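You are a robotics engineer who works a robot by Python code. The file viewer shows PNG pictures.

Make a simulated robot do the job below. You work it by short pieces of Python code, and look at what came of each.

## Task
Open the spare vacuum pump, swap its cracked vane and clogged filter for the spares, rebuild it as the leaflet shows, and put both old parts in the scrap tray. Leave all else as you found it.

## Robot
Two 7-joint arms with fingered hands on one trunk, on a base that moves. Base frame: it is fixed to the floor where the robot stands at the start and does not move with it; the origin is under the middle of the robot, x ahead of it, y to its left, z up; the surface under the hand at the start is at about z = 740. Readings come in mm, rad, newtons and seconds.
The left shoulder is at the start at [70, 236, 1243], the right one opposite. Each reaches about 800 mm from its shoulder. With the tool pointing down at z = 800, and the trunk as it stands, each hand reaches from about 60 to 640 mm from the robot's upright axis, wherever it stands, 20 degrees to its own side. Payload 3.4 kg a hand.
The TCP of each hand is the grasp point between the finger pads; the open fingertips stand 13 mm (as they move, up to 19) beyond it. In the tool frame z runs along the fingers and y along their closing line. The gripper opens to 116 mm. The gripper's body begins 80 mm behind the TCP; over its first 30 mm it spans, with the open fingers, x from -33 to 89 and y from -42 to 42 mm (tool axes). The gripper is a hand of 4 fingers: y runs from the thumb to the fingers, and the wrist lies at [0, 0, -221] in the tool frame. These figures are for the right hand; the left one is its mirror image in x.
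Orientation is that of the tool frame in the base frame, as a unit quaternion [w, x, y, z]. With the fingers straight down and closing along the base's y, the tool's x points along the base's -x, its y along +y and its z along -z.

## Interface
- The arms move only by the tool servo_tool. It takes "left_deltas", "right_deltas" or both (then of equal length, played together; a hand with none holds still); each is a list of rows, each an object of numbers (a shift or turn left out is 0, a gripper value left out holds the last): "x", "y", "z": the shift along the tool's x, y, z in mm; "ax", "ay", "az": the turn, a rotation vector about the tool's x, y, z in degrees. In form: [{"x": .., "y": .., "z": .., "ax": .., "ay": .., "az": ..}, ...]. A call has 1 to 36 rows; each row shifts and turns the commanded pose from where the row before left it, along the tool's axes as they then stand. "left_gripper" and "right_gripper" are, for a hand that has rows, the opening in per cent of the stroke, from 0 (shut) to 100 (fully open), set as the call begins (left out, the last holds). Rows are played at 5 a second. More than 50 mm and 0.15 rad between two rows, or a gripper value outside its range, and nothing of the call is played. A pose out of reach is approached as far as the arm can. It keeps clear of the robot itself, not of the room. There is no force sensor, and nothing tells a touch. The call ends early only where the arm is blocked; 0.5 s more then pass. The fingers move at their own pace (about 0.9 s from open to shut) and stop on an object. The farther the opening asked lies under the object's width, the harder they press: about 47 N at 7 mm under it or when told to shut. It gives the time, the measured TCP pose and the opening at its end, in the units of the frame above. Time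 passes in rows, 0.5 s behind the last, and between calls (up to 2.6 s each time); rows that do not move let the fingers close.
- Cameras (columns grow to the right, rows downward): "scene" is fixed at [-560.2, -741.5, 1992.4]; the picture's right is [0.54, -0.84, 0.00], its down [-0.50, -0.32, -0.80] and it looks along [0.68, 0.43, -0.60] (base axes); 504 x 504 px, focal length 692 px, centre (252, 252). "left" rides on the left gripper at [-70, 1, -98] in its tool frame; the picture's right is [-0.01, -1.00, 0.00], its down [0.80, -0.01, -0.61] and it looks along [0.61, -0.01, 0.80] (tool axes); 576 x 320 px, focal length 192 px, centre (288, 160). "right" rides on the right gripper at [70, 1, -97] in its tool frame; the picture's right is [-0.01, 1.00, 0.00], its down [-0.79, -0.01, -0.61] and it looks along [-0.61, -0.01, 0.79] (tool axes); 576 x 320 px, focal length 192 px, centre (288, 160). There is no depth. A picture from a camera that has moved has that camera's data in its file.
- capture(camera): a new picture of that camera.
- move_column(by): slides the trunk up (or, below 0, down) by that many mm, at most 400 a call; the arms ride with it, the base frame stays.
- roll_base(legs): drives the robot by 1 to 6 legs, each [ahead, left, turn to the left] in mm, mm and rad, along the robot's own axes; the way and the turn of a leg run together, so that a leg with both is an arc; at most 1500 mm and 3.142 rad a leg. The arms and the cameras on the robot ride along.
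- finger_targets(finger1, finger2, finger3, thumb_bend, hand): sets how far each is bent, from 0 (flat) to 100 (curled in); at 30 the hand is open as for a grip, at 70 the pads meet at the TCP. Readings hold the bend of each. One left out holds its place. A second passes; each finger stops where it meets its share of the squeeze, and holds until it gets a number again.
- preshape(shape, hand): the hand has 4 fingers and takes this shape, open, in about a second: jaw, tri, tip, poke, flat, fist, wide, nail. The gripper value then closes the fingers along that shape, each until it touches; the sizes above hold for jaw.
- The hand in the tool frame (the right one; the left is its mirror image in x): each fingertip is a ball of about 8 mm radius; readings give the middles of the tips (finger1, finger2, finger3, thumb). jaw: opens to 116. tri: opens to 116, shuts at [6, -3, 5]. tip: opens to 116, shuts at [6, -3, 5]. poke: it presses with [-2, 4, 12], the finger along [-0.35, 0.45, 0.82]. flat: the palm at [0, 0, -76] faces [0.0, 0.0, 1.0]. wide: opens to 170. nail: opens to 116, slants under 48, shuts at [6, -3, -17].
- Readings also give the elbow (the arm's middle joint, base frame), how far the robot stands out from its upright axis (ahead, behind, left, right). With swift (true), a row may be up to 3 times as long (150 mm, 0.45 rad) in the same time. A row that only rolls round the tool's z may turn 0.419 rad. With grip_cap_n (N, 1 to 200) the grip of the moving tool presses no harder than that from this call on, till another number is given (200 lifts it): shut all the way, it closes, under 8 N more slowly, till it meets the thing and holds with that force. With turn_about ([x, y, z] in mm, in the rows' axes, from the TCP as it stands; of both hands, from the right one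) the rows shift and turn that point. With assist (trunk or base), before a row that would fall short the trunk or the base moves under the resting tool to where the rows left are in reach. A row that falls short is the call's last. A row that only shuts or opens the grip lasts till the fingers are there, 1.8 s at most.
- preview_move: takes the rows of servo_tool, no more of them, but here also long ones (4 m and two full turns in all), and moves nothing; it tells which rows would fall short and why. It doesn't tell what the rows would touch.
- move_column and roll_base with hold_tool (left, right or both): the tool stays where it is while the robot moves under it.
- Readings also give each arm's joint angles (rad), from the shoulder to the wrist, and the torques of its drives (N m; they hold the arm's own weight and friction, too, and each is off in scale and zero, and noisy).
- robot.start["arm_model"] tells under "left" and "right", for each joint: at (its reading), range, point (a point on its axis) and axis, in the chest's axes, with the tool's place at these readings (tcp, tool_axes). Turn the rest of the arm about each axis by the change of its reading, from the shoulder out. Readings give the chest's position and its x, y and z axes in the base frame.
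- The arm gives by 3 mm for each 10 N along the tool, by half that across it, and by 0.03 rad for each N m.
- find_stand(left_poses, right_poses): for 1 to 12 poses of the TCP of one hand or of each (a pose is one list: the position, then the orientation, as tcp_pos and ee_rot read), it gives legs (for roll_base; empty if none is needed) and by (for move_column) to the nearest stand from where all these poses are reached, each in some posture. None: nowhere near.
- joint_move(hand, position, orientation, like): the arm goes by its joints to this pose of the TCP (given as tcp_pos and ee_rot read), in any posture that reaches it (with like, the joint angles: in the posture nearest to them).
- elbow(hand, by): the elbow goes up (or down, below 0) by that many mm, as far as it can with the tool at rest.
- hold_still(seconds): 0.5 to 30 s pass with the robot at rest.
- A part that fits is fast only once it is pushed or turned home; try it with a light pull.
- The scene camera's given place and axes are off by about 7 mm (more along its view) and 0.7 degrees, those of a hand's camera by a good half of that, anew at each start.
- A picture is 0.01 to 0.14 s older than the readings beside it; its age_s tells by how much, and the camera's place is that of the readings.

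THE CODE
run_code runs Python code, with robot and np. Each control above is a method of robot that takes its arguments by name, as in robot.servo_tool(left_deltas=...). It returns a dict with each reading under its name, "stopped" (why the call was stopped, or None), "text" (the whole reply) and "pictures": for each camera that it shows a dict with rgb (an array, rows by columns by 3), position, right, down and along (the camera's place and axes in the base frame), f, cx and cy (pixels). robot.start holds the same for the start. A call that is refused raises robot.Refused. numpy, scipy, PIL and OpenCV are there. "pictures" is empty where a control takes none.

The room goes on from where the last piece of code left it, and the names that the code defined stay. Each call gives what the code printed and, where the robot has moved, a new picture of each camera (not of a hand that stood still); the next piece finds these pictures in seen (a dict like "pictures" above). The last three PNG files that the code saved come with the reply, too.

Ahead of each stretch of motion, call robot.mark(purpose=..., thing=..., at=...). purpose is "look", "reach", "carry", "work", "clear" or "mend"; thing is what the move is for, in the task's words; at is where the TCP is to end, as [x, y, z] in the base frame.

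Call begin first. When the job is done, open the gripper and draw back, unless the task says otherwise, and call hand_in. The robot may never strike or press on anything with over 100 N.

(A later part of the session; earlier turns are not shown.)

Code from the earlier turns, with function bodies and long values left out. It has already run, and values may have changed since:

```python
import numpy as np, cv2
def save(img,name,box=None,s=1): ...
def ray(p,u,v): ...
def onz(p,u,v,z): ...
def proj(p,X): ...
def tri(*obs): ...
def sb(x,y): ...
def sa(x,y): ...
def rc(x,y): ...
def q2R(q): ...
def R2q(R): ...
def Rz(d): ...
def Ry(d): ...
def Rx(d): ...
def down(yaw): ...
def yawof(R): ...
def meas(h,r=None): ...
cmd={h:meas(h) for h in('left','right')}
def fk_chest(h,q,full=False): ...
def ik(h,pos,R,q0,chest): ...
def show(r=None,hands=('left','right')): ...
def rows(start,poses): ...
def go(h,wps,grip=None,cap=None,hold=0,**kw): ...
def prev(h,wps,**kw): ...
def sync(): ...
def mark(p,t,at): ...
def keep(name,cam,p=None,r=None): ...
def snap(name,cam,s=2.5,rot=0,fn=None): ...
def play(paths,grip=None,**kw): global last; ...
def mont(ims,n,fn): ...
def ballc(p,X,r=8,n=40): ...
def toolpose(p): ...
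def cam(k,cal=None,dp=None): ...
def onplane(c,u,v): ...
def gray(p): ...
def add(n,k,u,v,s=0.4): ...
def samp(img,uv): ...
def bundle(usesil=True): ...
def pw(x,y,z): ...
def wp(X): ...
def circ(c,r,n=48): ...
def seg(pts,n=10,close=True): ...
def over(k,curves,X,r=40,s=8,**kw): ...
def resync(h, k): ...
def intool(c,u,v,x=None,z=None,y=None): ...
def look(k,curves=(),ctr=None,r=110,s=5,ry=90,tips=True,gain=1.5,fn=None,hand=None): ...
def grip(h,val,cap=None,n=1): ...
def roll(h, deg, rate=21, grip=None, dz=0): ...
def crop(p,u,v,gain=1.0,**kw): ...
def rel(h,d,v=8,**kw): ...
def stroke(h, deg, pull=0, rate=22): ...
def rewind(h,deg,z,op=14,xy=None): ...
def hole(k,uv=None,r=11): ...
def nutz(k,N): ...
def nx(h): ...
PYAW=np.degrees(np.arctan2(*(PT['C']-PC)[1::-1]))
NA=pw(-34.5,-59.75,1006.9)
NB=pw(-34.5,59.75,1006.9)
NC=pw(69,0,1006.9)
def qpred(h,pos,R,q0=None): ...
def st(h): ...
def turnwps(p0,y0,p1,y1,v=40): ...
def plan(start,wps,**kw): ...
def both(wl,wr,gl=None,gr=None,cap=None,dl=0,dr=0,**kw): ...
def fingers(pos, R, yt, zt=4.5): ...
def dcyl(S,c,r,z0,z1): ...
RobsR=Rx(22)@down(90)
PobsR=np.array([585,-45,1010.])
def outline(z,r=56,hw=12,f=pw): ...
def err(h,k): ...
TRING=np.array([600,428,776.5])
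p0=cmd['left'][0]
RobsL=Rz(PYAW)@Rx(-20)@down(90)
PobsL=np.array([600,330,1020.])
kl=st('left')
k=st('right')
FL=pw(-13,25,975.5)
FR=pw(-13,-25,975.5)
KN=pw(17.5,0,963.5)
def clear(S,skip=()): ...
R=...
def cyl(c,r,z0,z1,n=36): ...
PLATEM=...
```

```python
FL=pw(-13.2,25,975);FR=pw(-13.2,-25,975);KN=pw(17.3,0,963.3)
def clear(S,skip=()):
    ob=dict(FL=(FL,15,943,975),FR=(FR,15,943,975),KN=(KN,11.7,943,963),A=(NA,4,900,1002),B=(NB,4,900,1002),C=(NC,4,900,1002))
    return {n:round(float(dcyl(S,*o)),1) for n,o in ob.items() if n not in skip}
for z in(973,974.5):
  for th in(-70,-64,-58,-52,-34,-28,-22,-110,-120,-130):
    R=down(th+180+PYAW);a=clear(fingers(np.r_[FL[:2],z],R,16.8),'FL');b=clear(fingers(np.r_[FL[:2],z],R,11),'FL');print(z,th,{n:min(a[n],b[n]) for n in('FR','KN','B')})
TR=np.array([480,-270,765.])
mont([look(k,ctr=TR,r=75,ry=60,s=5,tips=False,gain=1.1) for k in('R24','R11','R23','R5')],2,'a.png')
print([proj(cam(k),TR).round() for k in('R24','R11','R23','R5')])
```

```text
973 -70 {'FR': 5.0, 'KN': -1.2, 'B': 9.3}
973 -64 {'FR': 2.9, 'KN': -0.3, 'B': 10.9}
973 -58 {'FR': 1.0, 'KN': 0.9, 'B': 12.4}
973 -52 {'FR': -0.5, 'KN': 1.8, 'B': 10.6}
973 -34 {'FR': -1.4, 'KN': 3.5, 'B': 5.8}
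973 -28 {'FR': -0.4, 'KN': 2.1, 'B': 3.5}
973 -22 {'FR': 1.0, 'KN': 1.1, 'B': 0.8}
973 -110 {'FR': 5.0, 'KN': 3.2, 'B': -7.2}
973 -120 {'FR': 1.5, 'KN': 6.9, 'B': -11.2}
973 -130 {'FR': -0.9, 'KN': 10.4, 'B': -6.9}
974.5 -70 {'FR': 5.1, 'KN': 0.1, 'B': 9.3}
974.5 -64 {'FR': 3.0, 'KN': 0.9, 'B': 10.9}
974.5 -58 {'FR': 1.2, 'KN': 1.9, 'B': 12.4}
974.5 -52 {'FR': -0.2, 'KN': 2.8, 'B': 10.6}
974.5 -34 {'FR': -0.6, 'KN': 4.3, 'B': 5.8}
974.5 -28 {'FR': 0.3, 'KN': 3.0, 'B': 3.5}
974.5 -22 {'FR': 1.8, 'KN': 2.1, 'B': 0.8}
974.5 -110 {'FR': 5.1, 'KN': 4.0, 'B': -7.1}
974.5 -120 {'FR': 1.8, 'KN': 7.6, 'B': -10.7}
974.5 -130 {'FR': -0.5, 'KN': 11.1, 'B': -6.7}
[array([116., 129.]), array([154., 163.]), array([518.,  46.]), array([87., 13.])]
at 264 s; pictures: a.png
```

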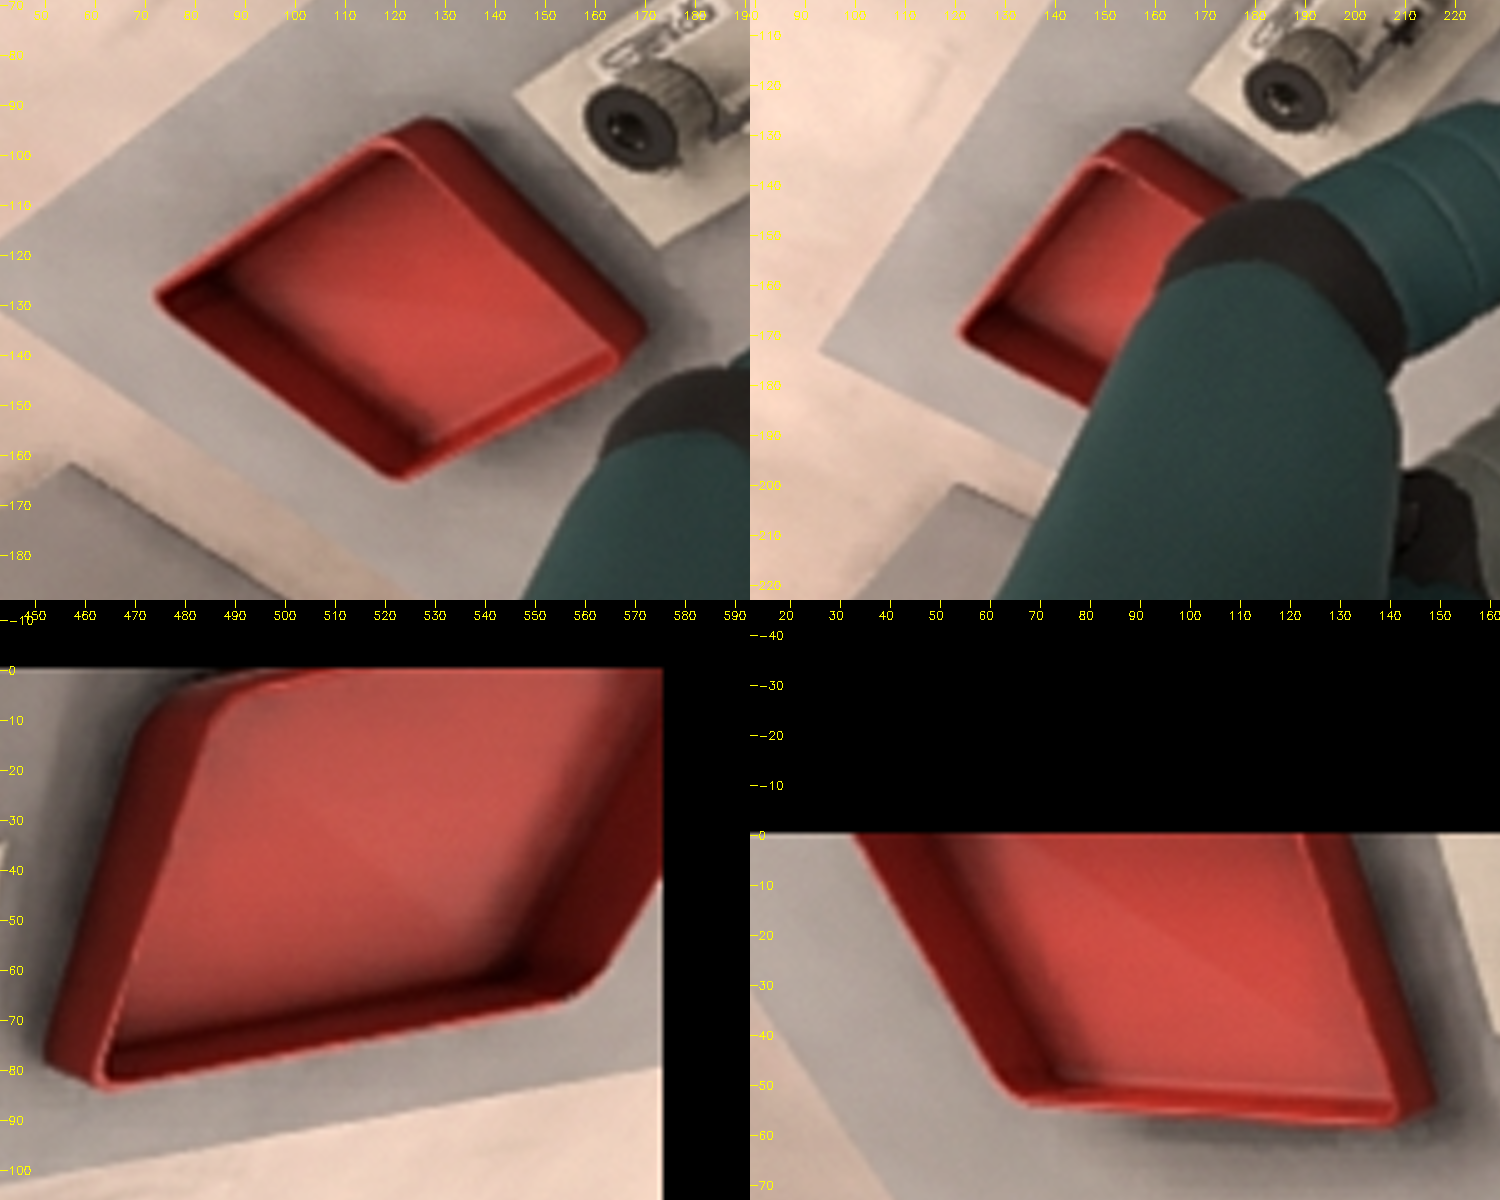

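```python
print(tri((cam('R24'),165,141),(cam('R5'),128.5,57.5)),tri((cam('R24'),121,165),(cam('R5'),53,54)),tri((cam('R24'),119,96.5),(cam('R23'),462.5,83.5)))
print([onz(cam('R24'),u,v,771) for u,v in((72,128),(119,96.5),(165,141),(121,165))])
YF=120+PYAW
mark('reach','clogged filter',np.r_[FL[:2],974])
go('right',[(np.array([580,70,1040.]),down(105)),(np.r_[FL[:2],1030],down(YF)),(np.r_[FL[:2],1000],down(YF),12)],grip=15);k=st('right');kl=st('left')
PLATEM=cyl(FL,15,943,975)+cyl(FR,15,943,975)+cyl(KN,11.7,943,963)+sum([cyl(n,4,943,1002,12) for n in(NA,NB,NC)],[])
mont([look(k,PLATEM,r=90,ry=80,s=5),look(kl,PLATEM,ctr=pw(0,0,975),r=55,ry=50,s=8,hand=k)],2,'a.png')
```

```text
(array([ 566.25, -315.6 ,  655.13]), [array([0.19, 0.22]), array([-0.11, -0.34])]) (array([ 551.45, -462.89,  684.88]), [array([0.34, 0.33]), array([-0.28, -0.6 ])]) (array([ 444.47, -196.83,  770.87]), [array([-0.5 ,  0.13]), array([-0.51, -0.15])])
[array([ 434.31, -336.33,  771.  ]), array([ 444.81, -195.72,  771.  ]), array([ 547.63, -203.51,  771.  ]), array([ 539.12, -343.57,  771.  ])]
R90 tcp [579.86 165.83 998.47] err [ 0.86 -0.83 -1.53] tau [13.15  0.1   7.01  1.    0.03  0.11 -0.16] w 17.6 tips [[19.0, 17.3, 5.1], [-18.6, 15.9, 4.7], [-18.7, -16.7, 5.1], [17.5, -17.3, 4.7]]
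L91 tcp [ 599.16  331.74 1018.72] err [-0.84  1.74 -1.28] tau [11.06  0.93  8.92  0.41  0.29 -0.27 -0.03] w 128.5 tips [[-18.9, 74.2, -0.4], [19.1, 72.7, 1.3], [18.9, -72.6, 1.2], [-18.8, -73.9, -0.5]]
at 267 s; pictures: scene, right, a.png
```

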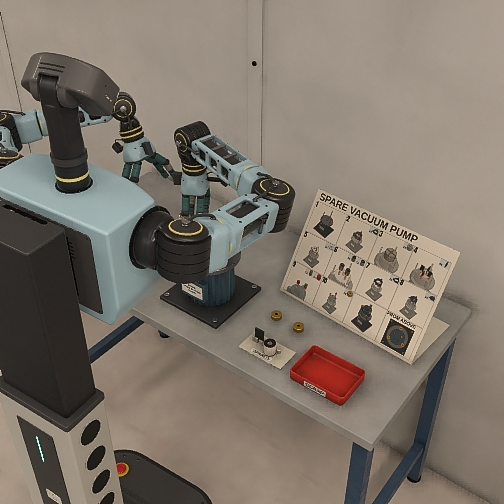

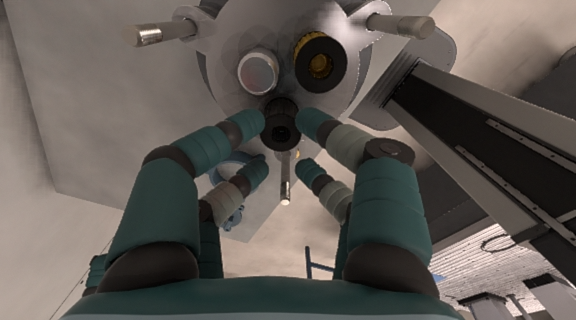

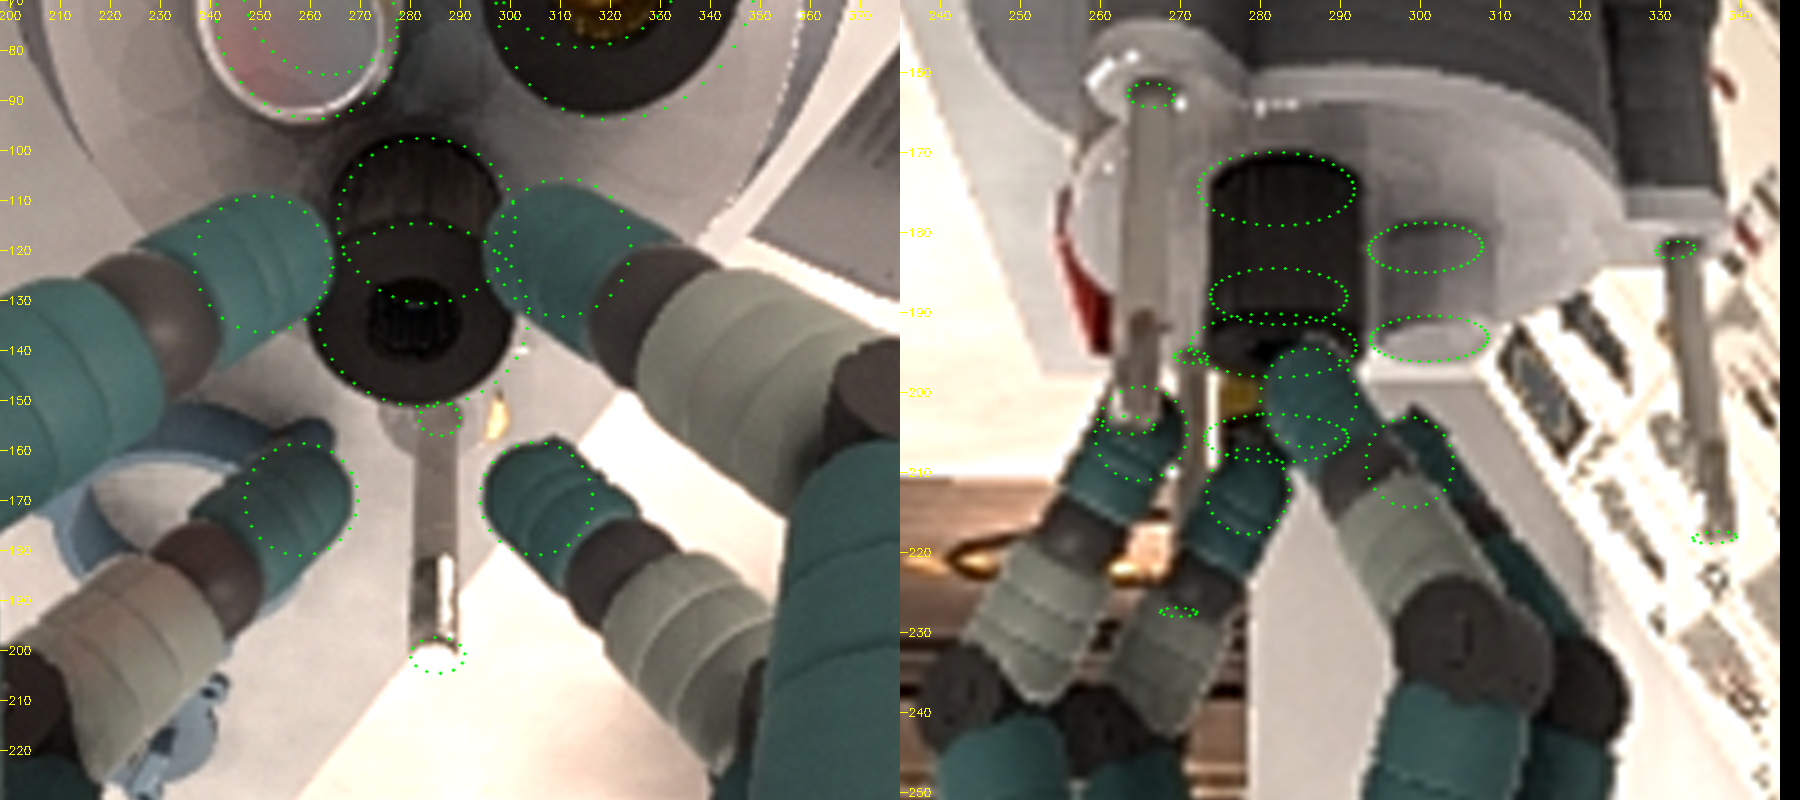

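```python
p0,R=cmd['right']
go('right',[(np.array([p0[0]-.1,p0[1]+1.1,974.8]),R)],v=7,vend=3);k0=st('right')
grip('right',0,cap=8);KF0=st('right');CMDF=cmd['right']
mark('carry','clogged filter',cmd['right'][0]+[0,0,50])
rel('right',[0,0,7],v=2.5,vend=2.5);k=st('right');kl=st('left')
mont([look(k0,r=60,ry=60,s=5,tips=False),look(KF0,r=60,ry=60,s=5,tips=False),look(k,r=60,ry=60,s=5,tips=False),look(kl,PLATEM,ctr=pw(0,0,970),r=37,ry=37,s=8,tips=False)],2,'a.png')
```

```text
R92 tcp [578.82 167.75 972.67] err [-0.07 -0.01 -2.13] tau [12.39  0.17  6.75  1.21 -0.1  -0.03 -0.18] w 17.6 tips [[19.0, 17.3, 5.1], [-18.6, 15.9, 4.7], [-18.7, -16.7, 5.1], [17.5, -17.3, 4.7]]
R93 tcp [579.12 167.74 973.07] err [ 0.23 -0.01 -1.73] tau [12.33 -0.32  6.33  1.32  0.13  0.02 -0.12] w 0.1 tips [[19.2, 13.3, 4.7], [-19.3, 8.4, 6.7], [-19.1, -10.4, 4.2], [19.6, -9.9, 5.9]]
R94 tcp [580.03 167.11 980.07] err [ 1.14 -0.64 -1.73] tau [13.03 -1.49  7.38  1.25  0.14 -0.47 -0.15] w 0.1 tips [[18.8, 3.0, 1.9], [-18.3, 1.4, 2.2], [-18.6, -4.4, 1.7], [18.6, -1.3, 2.0]]
L95 tcp [ 599.15  331.44 1018.82] err [-0.85  1.44 -1.18] tau [10.98  1.38  8.93  0.56  0.3  -0.27  0.  ] w 128.5 tips [[-18.9, 74.2, -0.4], [19.1, 72.7, 1.3], [18.9, -72.6, 1.2], [-18.8, -73.9, -0.5]]
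at 271 s; pictures: scene, right, a.png
```

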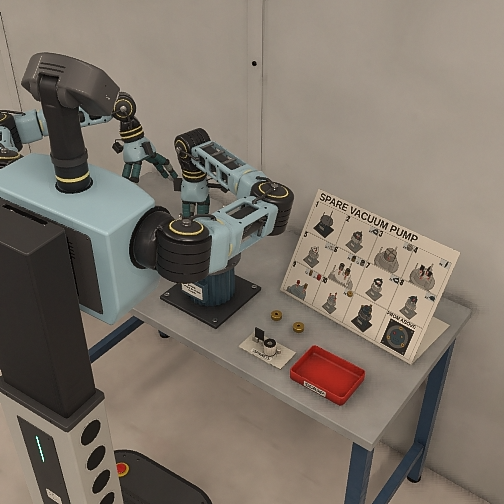

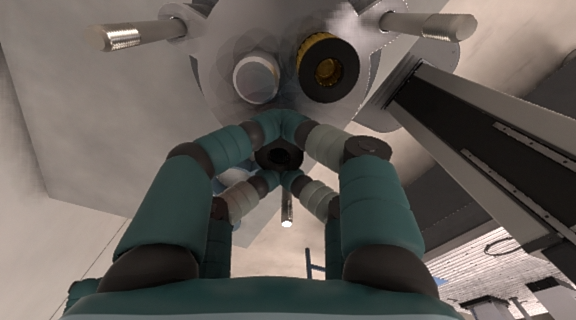

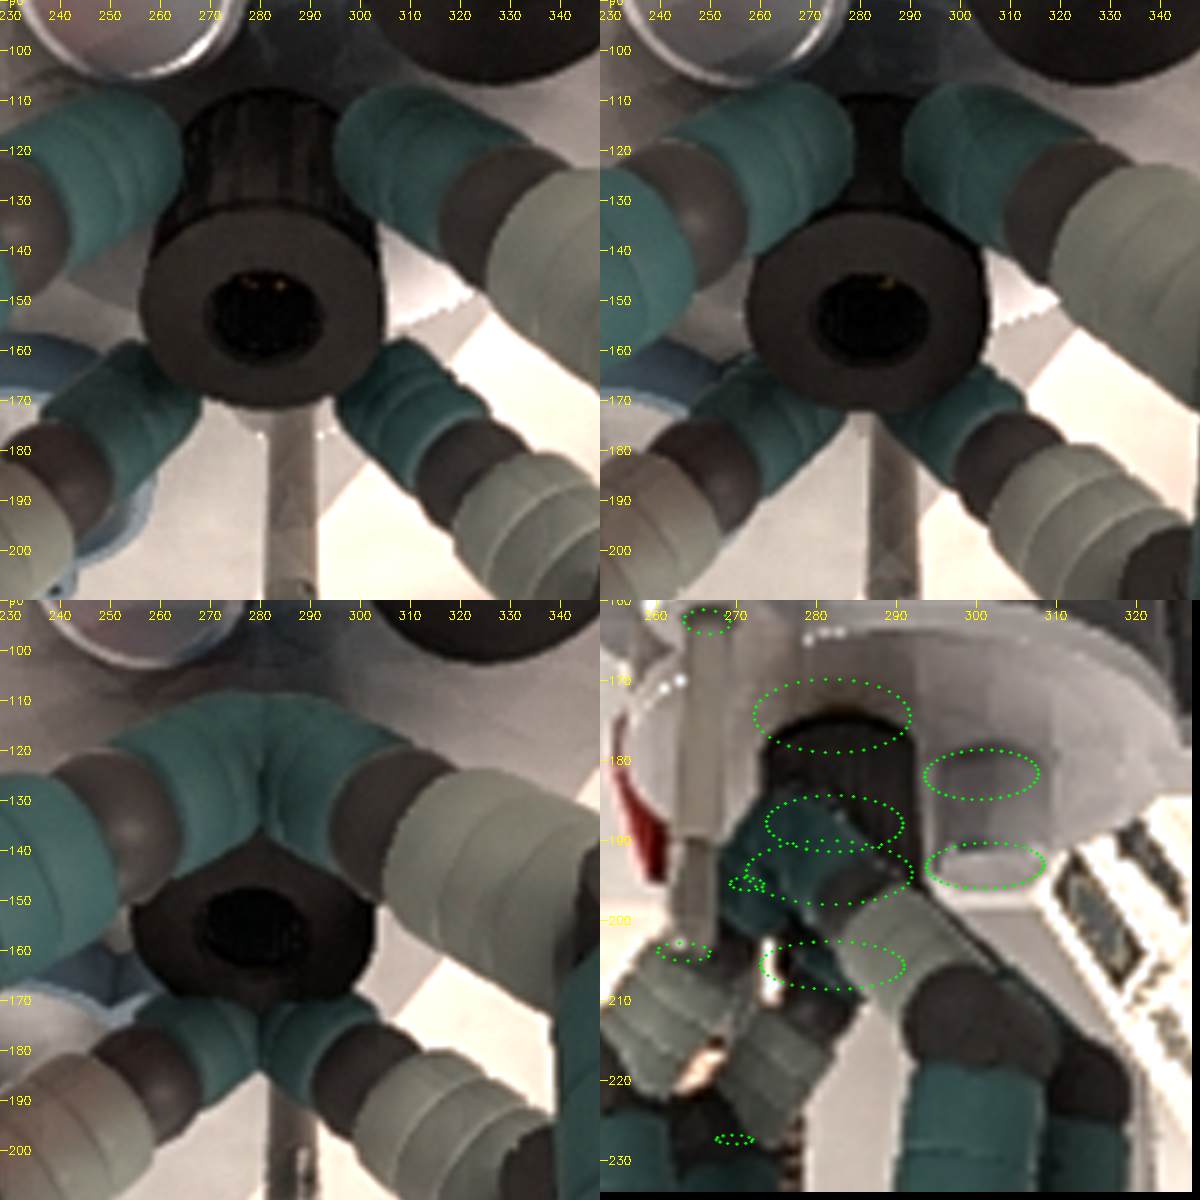

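```python
p0,R=cmd['right']
TF=np.array([505,-236,775.5])
mark('carry','clogged filter',TF)
go('right',[(p0+[0,0,25],R,6),(np.r_[p0[:2],1046],R,14)],vend=10);k=st('right');kl=st('left')
mont([look(k,r=60,ry=60,s=5,tips=False),look(kl,PLATEM,ctr=pw(0,0,985),r=50,ry=50,s=7,tips=False)],2,'a.png')
```

```text
R96 tcp [ 579.13  166.93 1045.29] err [ 0.24 -0.83 -0.71] tau [13.22  0.65  7.02  0.81  0.01  0.07 -0.11] w 0.1 tips [[18.2, 5.1, 4.1], [-19.3, 1.6, 4.3], [-18.9, -6.3, 5.3], [19.2, -3.6, 3.8]]
L97 tcp [ 599.15  331.84 1018.68] err [-0.85  1.84 -1.32] tau [11.18  0.74  8.98  0.55  0.27 -0.26 -0.02] w 128.5 tips [[-18.9, 74.2, -0.4], [19.1, 72.7, 1.3], [18.9, -72.6, 1.2], [-18.8, -73.9, -0.5]]
at 273 s; pictures: scene, right, a.png
```

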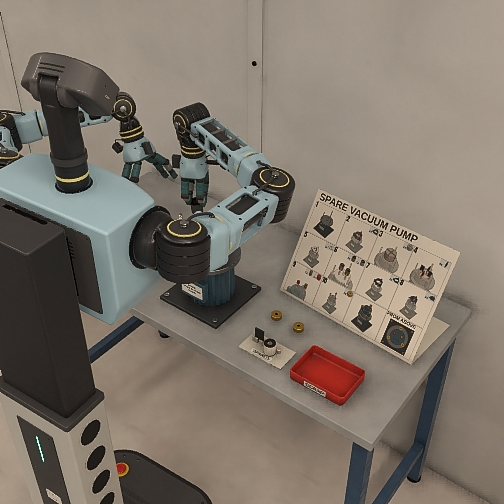

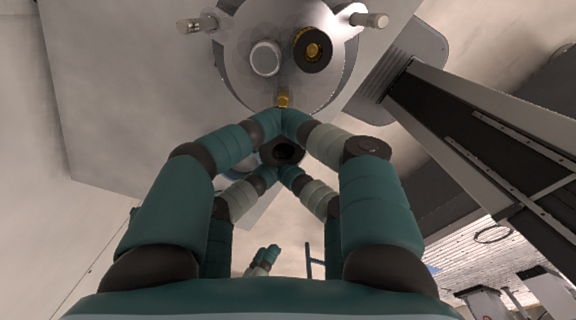

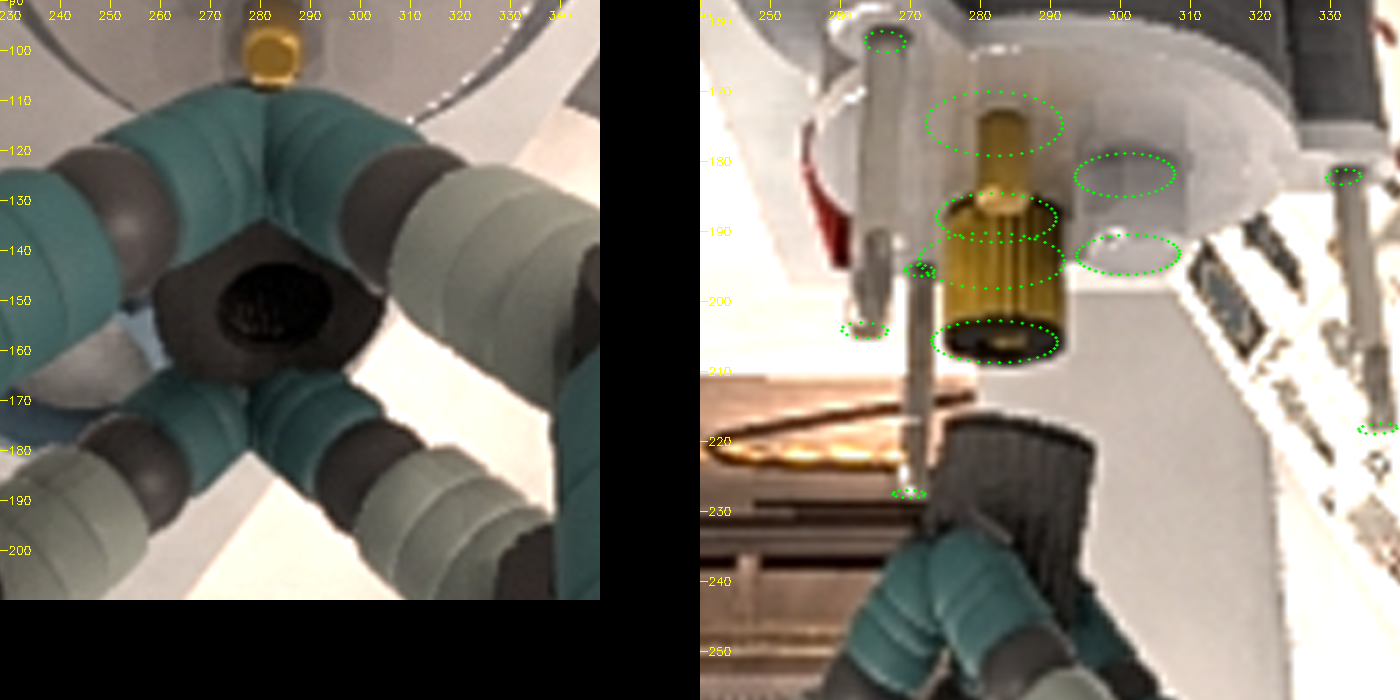

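```python
KSPG=(k,kl)
TF=np.array([505,-236,778.])
wr=[(np.array([570,50,1054.]),down(110),25),(np.array([520,-200,960.]),down(90),32),(TF+[0,0,50],down(85),30),(TF+[0,0,5],down(85),10),(TF,down(85),3)]
RPL=down(90+PYAW)
wl=[(np.array([594,230,1050.]),RPL),(pw(0,0,1030),RPL)]
prev('right',wr);prev('left',wl)
both(wl,wr,dl=8,vend=3,acc=8);k=st('right');kl=st('left')
mont([look(k,r=130,ry=100,s=3.5,tips=False),look(kl,[outline(943,hw=11)],r=130,ry=100,s=3.5,ctr=pw(0,0,943))],2,'a.png')
```

```text
every row is in reach
right fingertips at the last pose, as now bent (base frame): [[496.0, -254.0, 772.0], [503.0, -216.0, 772.0], [511.0, -217.0, 771.0], [505.0, -255.0, 772.0]]
left hand would fall short: row 4, 5, 6, 7 (row 4: the arm would meet the other arm; short by 20.0 mm and 0.035 rad; the last pose is in reach with the trunk moved by -250.0 mm; with assist the robot looks for a place from which the rows are in reach)
left fingertips at the last pose, as now bent (base frame): [[518.0, 165.0, 1030.0], [516.0, 127.0, 1029.0], [662.0, 117.0, 1028.0], [666.0, 155.0, 1029.0]]
R98 tcp [ 502.51 -236.56  777.54] err [-2.49 -0.56 -0.46] tau [ 4.03  5.45  3.24  0.5  -0.11  0.14 -0.15] w 0.1 tips [[19.7, 3.6, 2.8], [-18.7, 1.1, 3.5], [-18.9, -6.3, 5.3], [19.8, -3.2, 1.9]]
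L99 tcp [ 590.3   140.75 1030.66] err [-0.07 -0.03  0.66] tau [13.89 -0.12  9.16  0.1   0.08  0.15 -0.04] w 128.5 tips [[-18.9, 74.2, -0.4], [19.1, 72.7, 1.3], [18.9, -72.6, 1.2], [-18.8, -73.9, -0.5]]
at 279 s; pictures: scene, right, left, a.png
```

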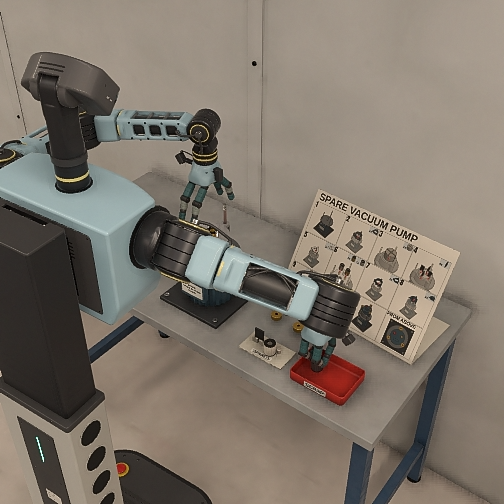

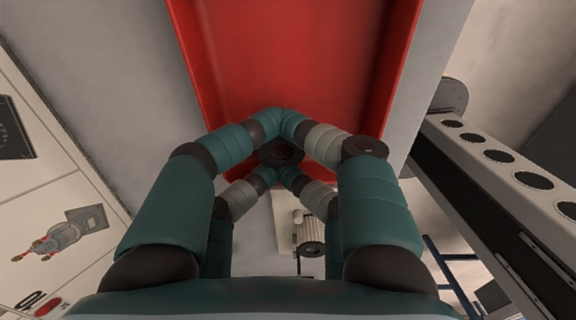

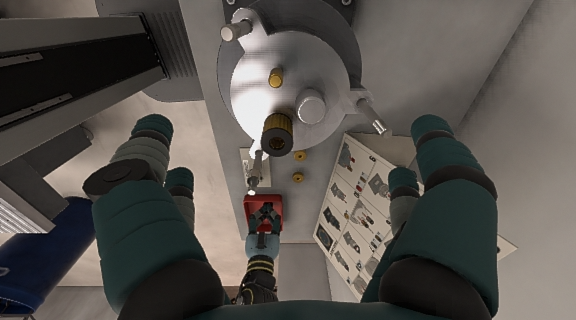

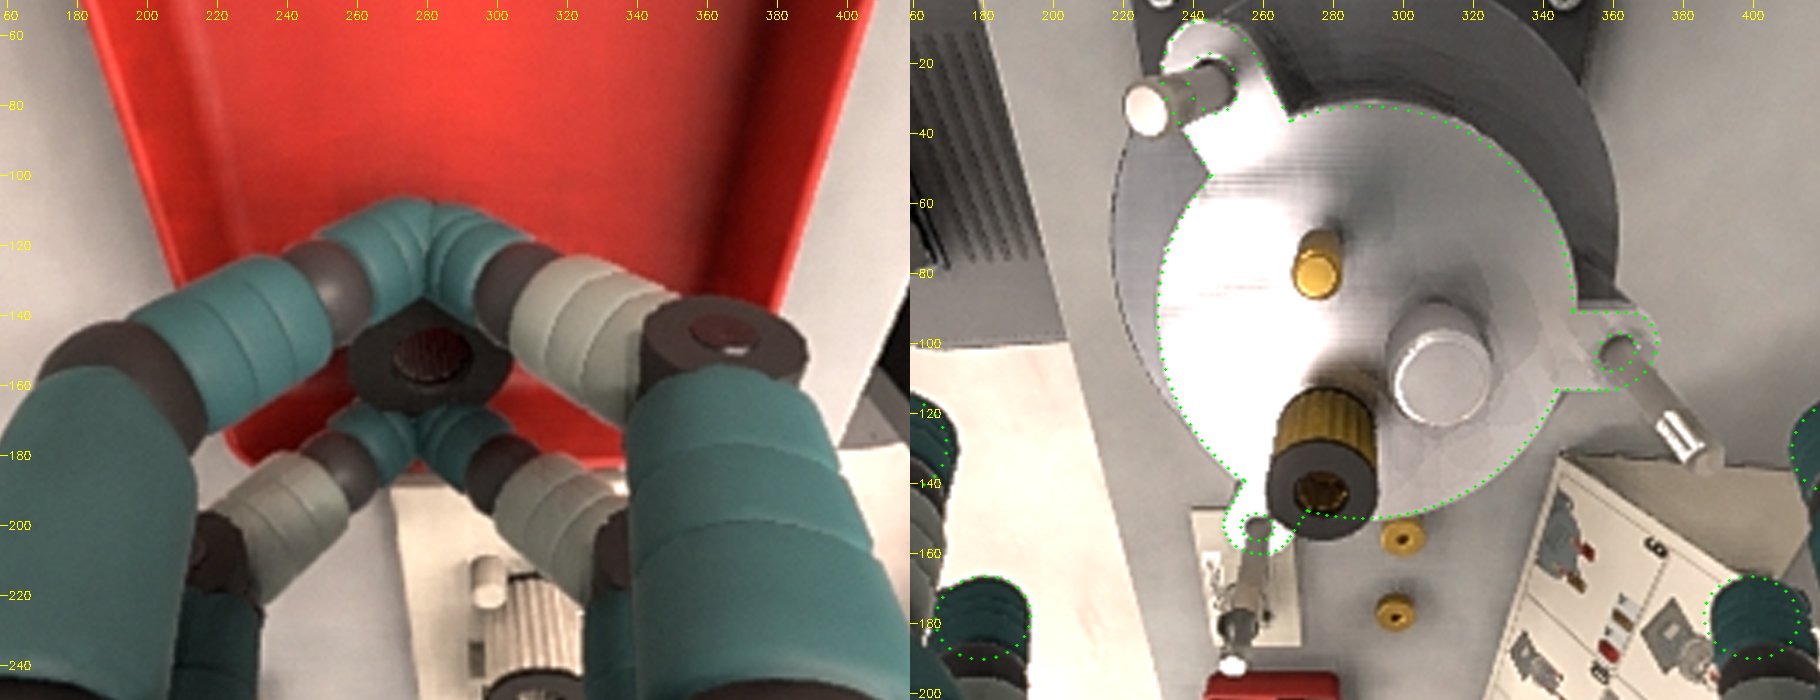

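```python
KPLATE_TOP=kl
rel('right',[0,0,-3],v=2,vend=2);k=st('right')
mark('clear','clogged filter',[585,-45,1010])
p0,R=cmd['right'];play({'right':[(p0,R)]*4},{'right':18});k=st('right')
go('right',[(p0+[0,0,45],R,14)],vend=14);k1=st('right')
go('right',[(np.array([560,-110,960.]),Rx(10)@down(88)),(PobsR,RobsR)],grip=70,v0=14);k2=st('right');kl=st('left')
mont([look(k,r=130,ry=100,s=3,tips=False),look(k1,r=130,ry=100,s=3,tips=False),look(kl,[outline(943,hw=11)],r=130,ry=100,s=3,ctr=pw(0,0,943))],2,'a.png')
```

```text
R100 tcp [ 502.57 -236.77  778.15] err [-2.43 -0.77  3.15] tau [ 2.23  4.21  1.74 -0.46 -0.03  0.02 -0.2 ] w 0.1 tips [[19.7, 3.6, 2.8], [-18.7, 1.1, 3.5], [-18.9, -6.3, 5.3], [19.8, -3.2, 1.9]]
R101 tcp [ 503.71 -236.15  772.49] err [-1.29 -0.15 -2.51] tau [ 7.63  5.69  5.74  1.34 -0.11  0.14 -0.1 ] w 19.8 tips [[18.6, 18.7, 5.0], [-19.1, 18.8, 5.3], [-19.1, -19.1, 4.9], [19.2, -18.9, 4.9]]
R102 tcp [ 501.82 -236.06  817.5 ] err [-3.18 -0.06 -2.5 ] tau [ 7.31  6.07  6.3   0.79  0.    0.05 -0.15] w 19.8 tips [[18.6, 18.7, 5.0], [-18.8, 18.5, 5.2], [-19.1, -19.1, 4.9], [19.2, -18.9, 4.9]]
R103 tcp [ 583.49  -45.84 1007.98] err [-1.51 -0.84 -2.02] tau [ 9.58  2.27  7.44  0.65  0.25 -0.31 -0.2 ] w 81.2 tips [[18.6, 49.2, 4.8], [-18.8, 49.3, 5.1], [-19.0, -48.3, 4.6], [18.8, -49.6, 4.1]]
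L104 tcp [ 590.95  140.44 1029.39] err [ 0.58 -0.34 -0.61] tau [13.02 -0.14  8.81  0.08  0.03  0.01 -0.01] w 128.5 tips [[-18.9, 74.2, -0.4], [19.1, 72.7, 1.3], [18.9, -72.6, 1.2], [-18.8, -73.9, -0.5]]
at 286 s; pictures: scene, right, a.png
```

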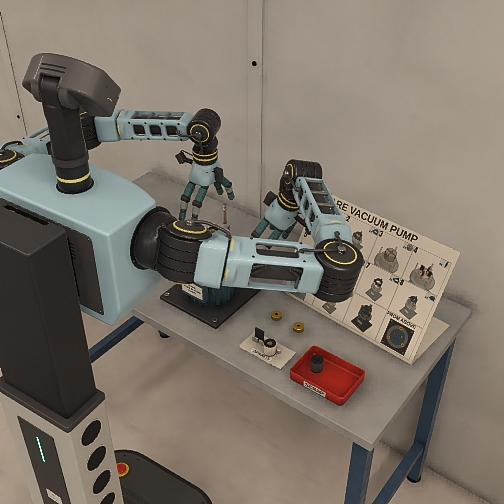

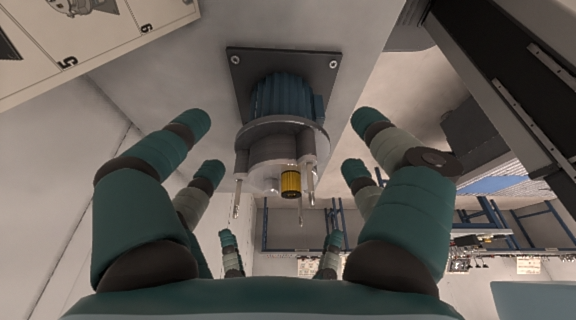

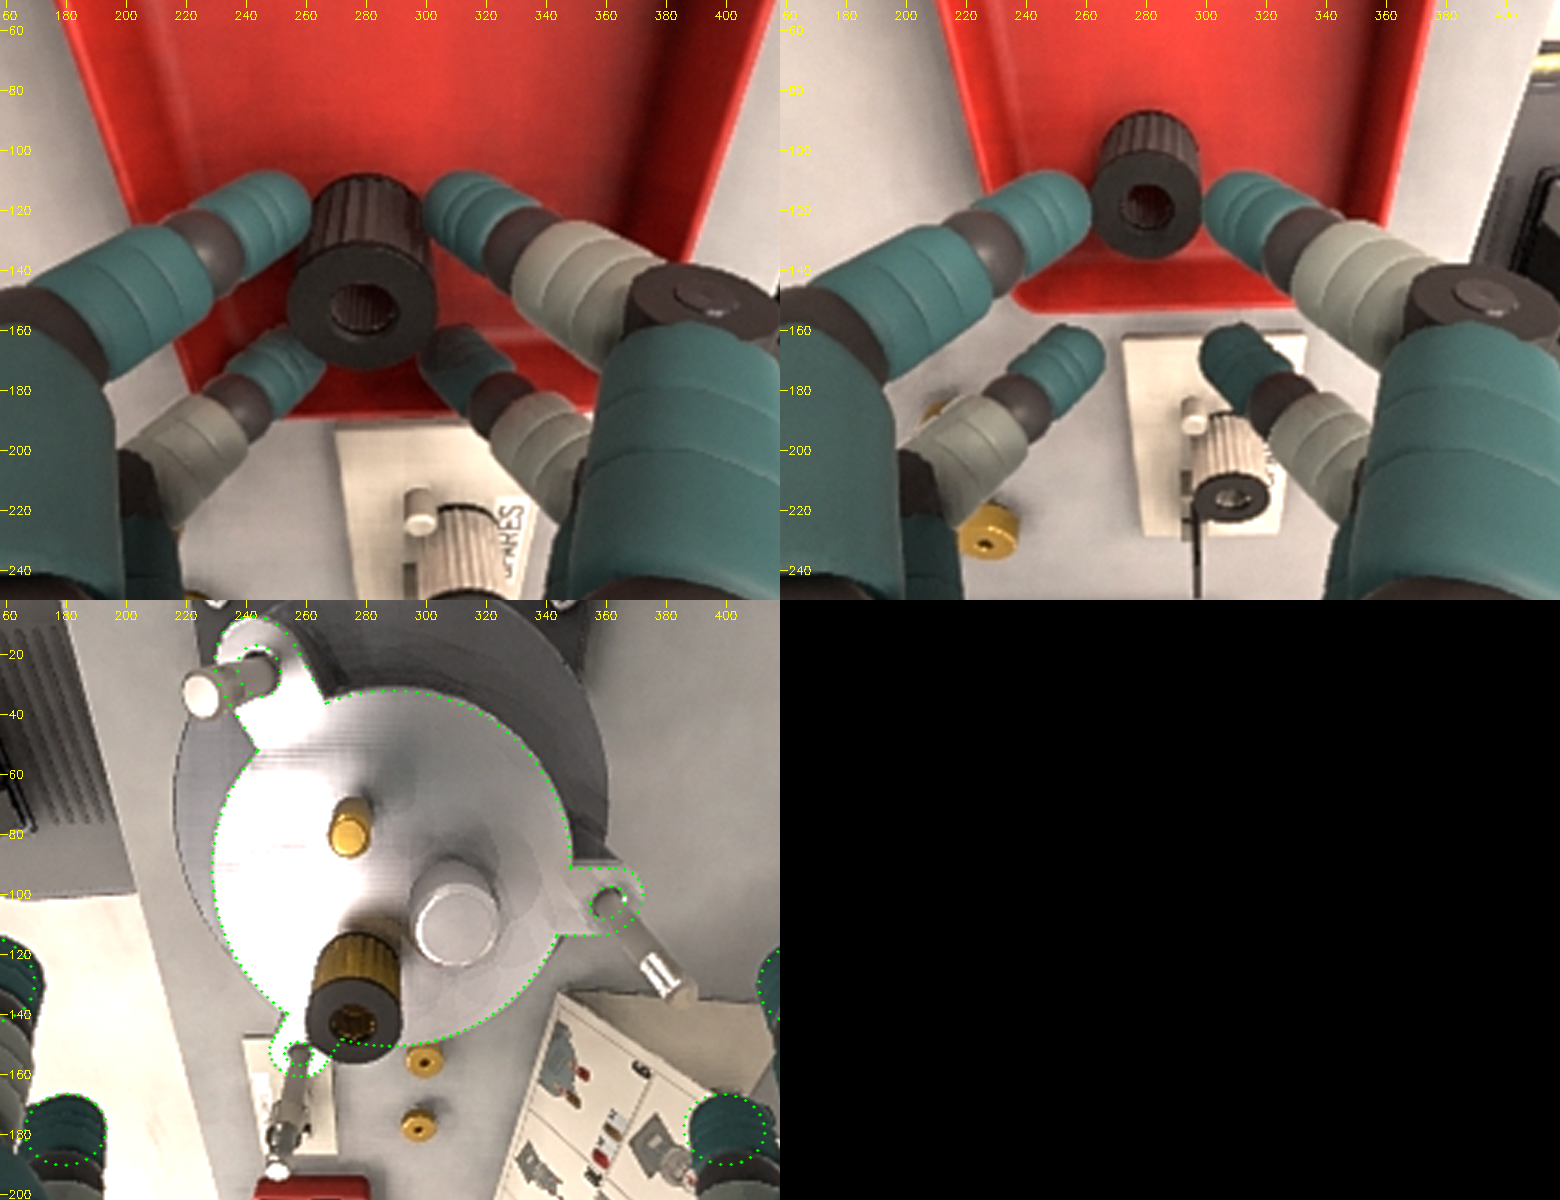

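```python
mark('reach','end plate',pw(0,0,944.5))
go('left',[(pw(0,0,962)+[-.4,.2,.6],RPL,14)],vend=6);kl=st('left');k=st('right')
PLM=[outline(943,hw=11)]+cyl(FR,15,943,975)+cyl(FL,5.5,943,961,16)+sum([cyl(n,4,943,1002,12) for n in(NA,NB,NC)],[])
look(kl,PLM,r=190,ry=120,s=4,fn='a.png');
```

```text
L105 tcp [588.86 141.23 962.42] err [-1.11  0.25 -0.18] tau [12.93 -0.83  8.55  0.82 -0.09 -0.1   0.04] w 128.5 tips [[-18.9, 74.2, -0.4], [19.1, 72.7, 1.3], [18.9, -72.6, 1.2], [-18.8, -73.9, -0.5]]
R106 tcp [ 583.39  -46.01 1007.77] err [-1.61 -1.01 -2.23] tau [10.01  2.65  7.18  0.7   0.18 -0.2  -0.12] w 81.2 tips [[18.6, 49.2, 4.8], [-18.8, 49.3, 5.1], [-19.0, -48.3, 4.6], [18.8, -49.6, 4.1]]
at 288 s; pictures: scene, left, a.png
```

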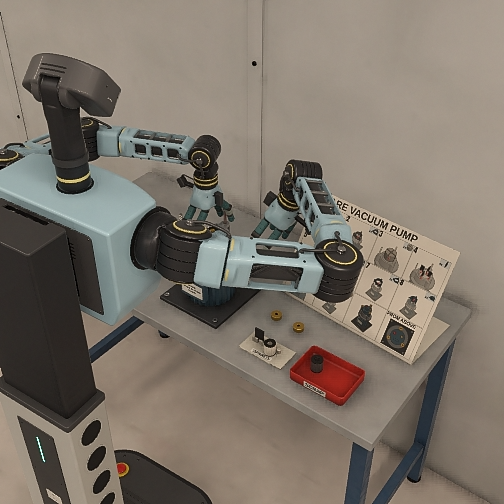

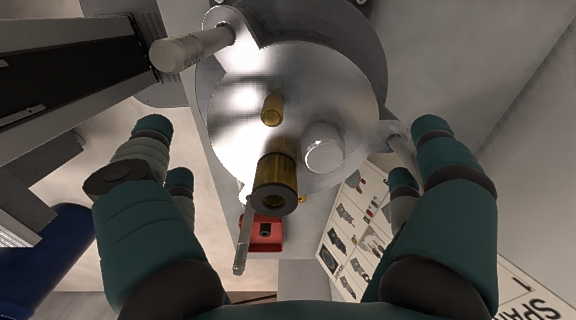

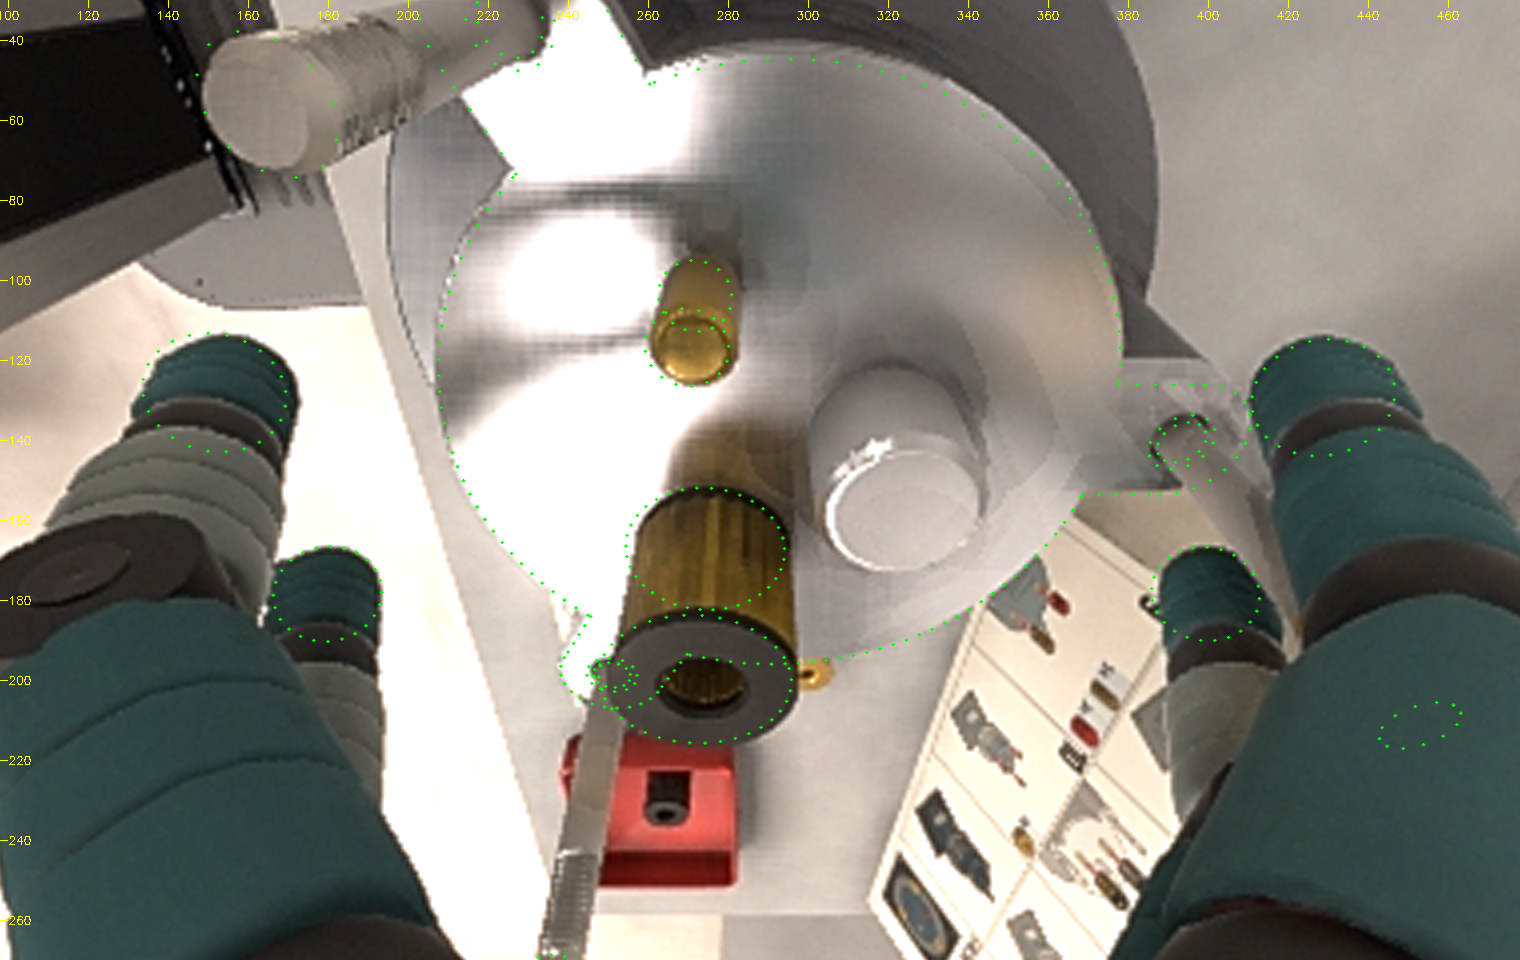

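```python
rel('left',[1.5,0,-17.8],v=6,vend=2.5);k0=st('left');kr0=st('right')
grip('left',57,cap=8);KPL0=st('left');KPLr0=st('right');CMDPL=cmd['left'];show(hands=['left'])
mont([look(k0,PLM,r=170,ry=110,s=2.8),look(KPL0,PLM,r=170,ry=110,s=2.8),look(kr0,PLM,ctr=pw(0,0,950),r=59,ry=40,s=8,hand=k0),look(KPLr0,ctr=pw(0,0,950),r=59,ry=40,s=8,hand=KPL0)],2,'a.png')
```

```text
L107 tcp [589.98 141.25 944.25] err [-1.49  0.27 -0.55] tau [12.89 -1.41  8.65  0.58 -0.09 -0.12 -0.03] w 128.5 tips [[-18.9, 74.2, -0.4], [19.1, 72.7, 1.3], [18.9, -72.6, 1.2], [-18.8, -73.9, -0.5]]
R108 tcp [ 583.49  -46.01 1007.77] err [-1.51 -1.01 -2.23] tau [10.33  2.55  7.34  0.76  0.19 -0.18 -0.16] w 81.2 tips [[18.6, 49.2, 4.8], [-18.8, 49.3, 5.1], [-19.0, -48.3, 4.6], [18.8, -49.6, 4.1]]
L109 tcp [589.86 140.95 944.48] err [-1.61 -0.03 -0.32] tau [13.2  -0.67  8.31  0.39 -0.24  0.07  0.04] w 101.8 tips [[-18.7, 58.0, 5.0], [18.4, 59.0, 5.4], [18.7, -57.1, 5.0], [-18.3, -57.2, 4.4]]
R110 tcp [ 583.15  -46.11 1007.93] err [-1.85 -1.11 -2.07] tau [ 9.91  2.04  7.06  0.5   0.13 -0.24 -0.15] w 81.2 tips [[18.6, 49.2, 4.8], [-18.8, 49.3, 5.1], [-19.0, -48.3, 4.6], [18.8, -49.6, 4.1]]
left t 289.8 pos [590.5 141.7 943.7] yaw 86.0 z [-0.  0. -1.] err [-0.97  0.72 -1.1 ] [0.17 0.16 0.13] w 101.8 wide 
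   q [ 1.36  0.29 -1.54  1.51 -1.77  1.53  1.15] tau [13.2  -0.67  8.31  0.39 -0.24  0.07  0.04] bend [35.0, 35.0, 35.0, 35.0]
at 290 s; pictures: scene, left, a.png
```

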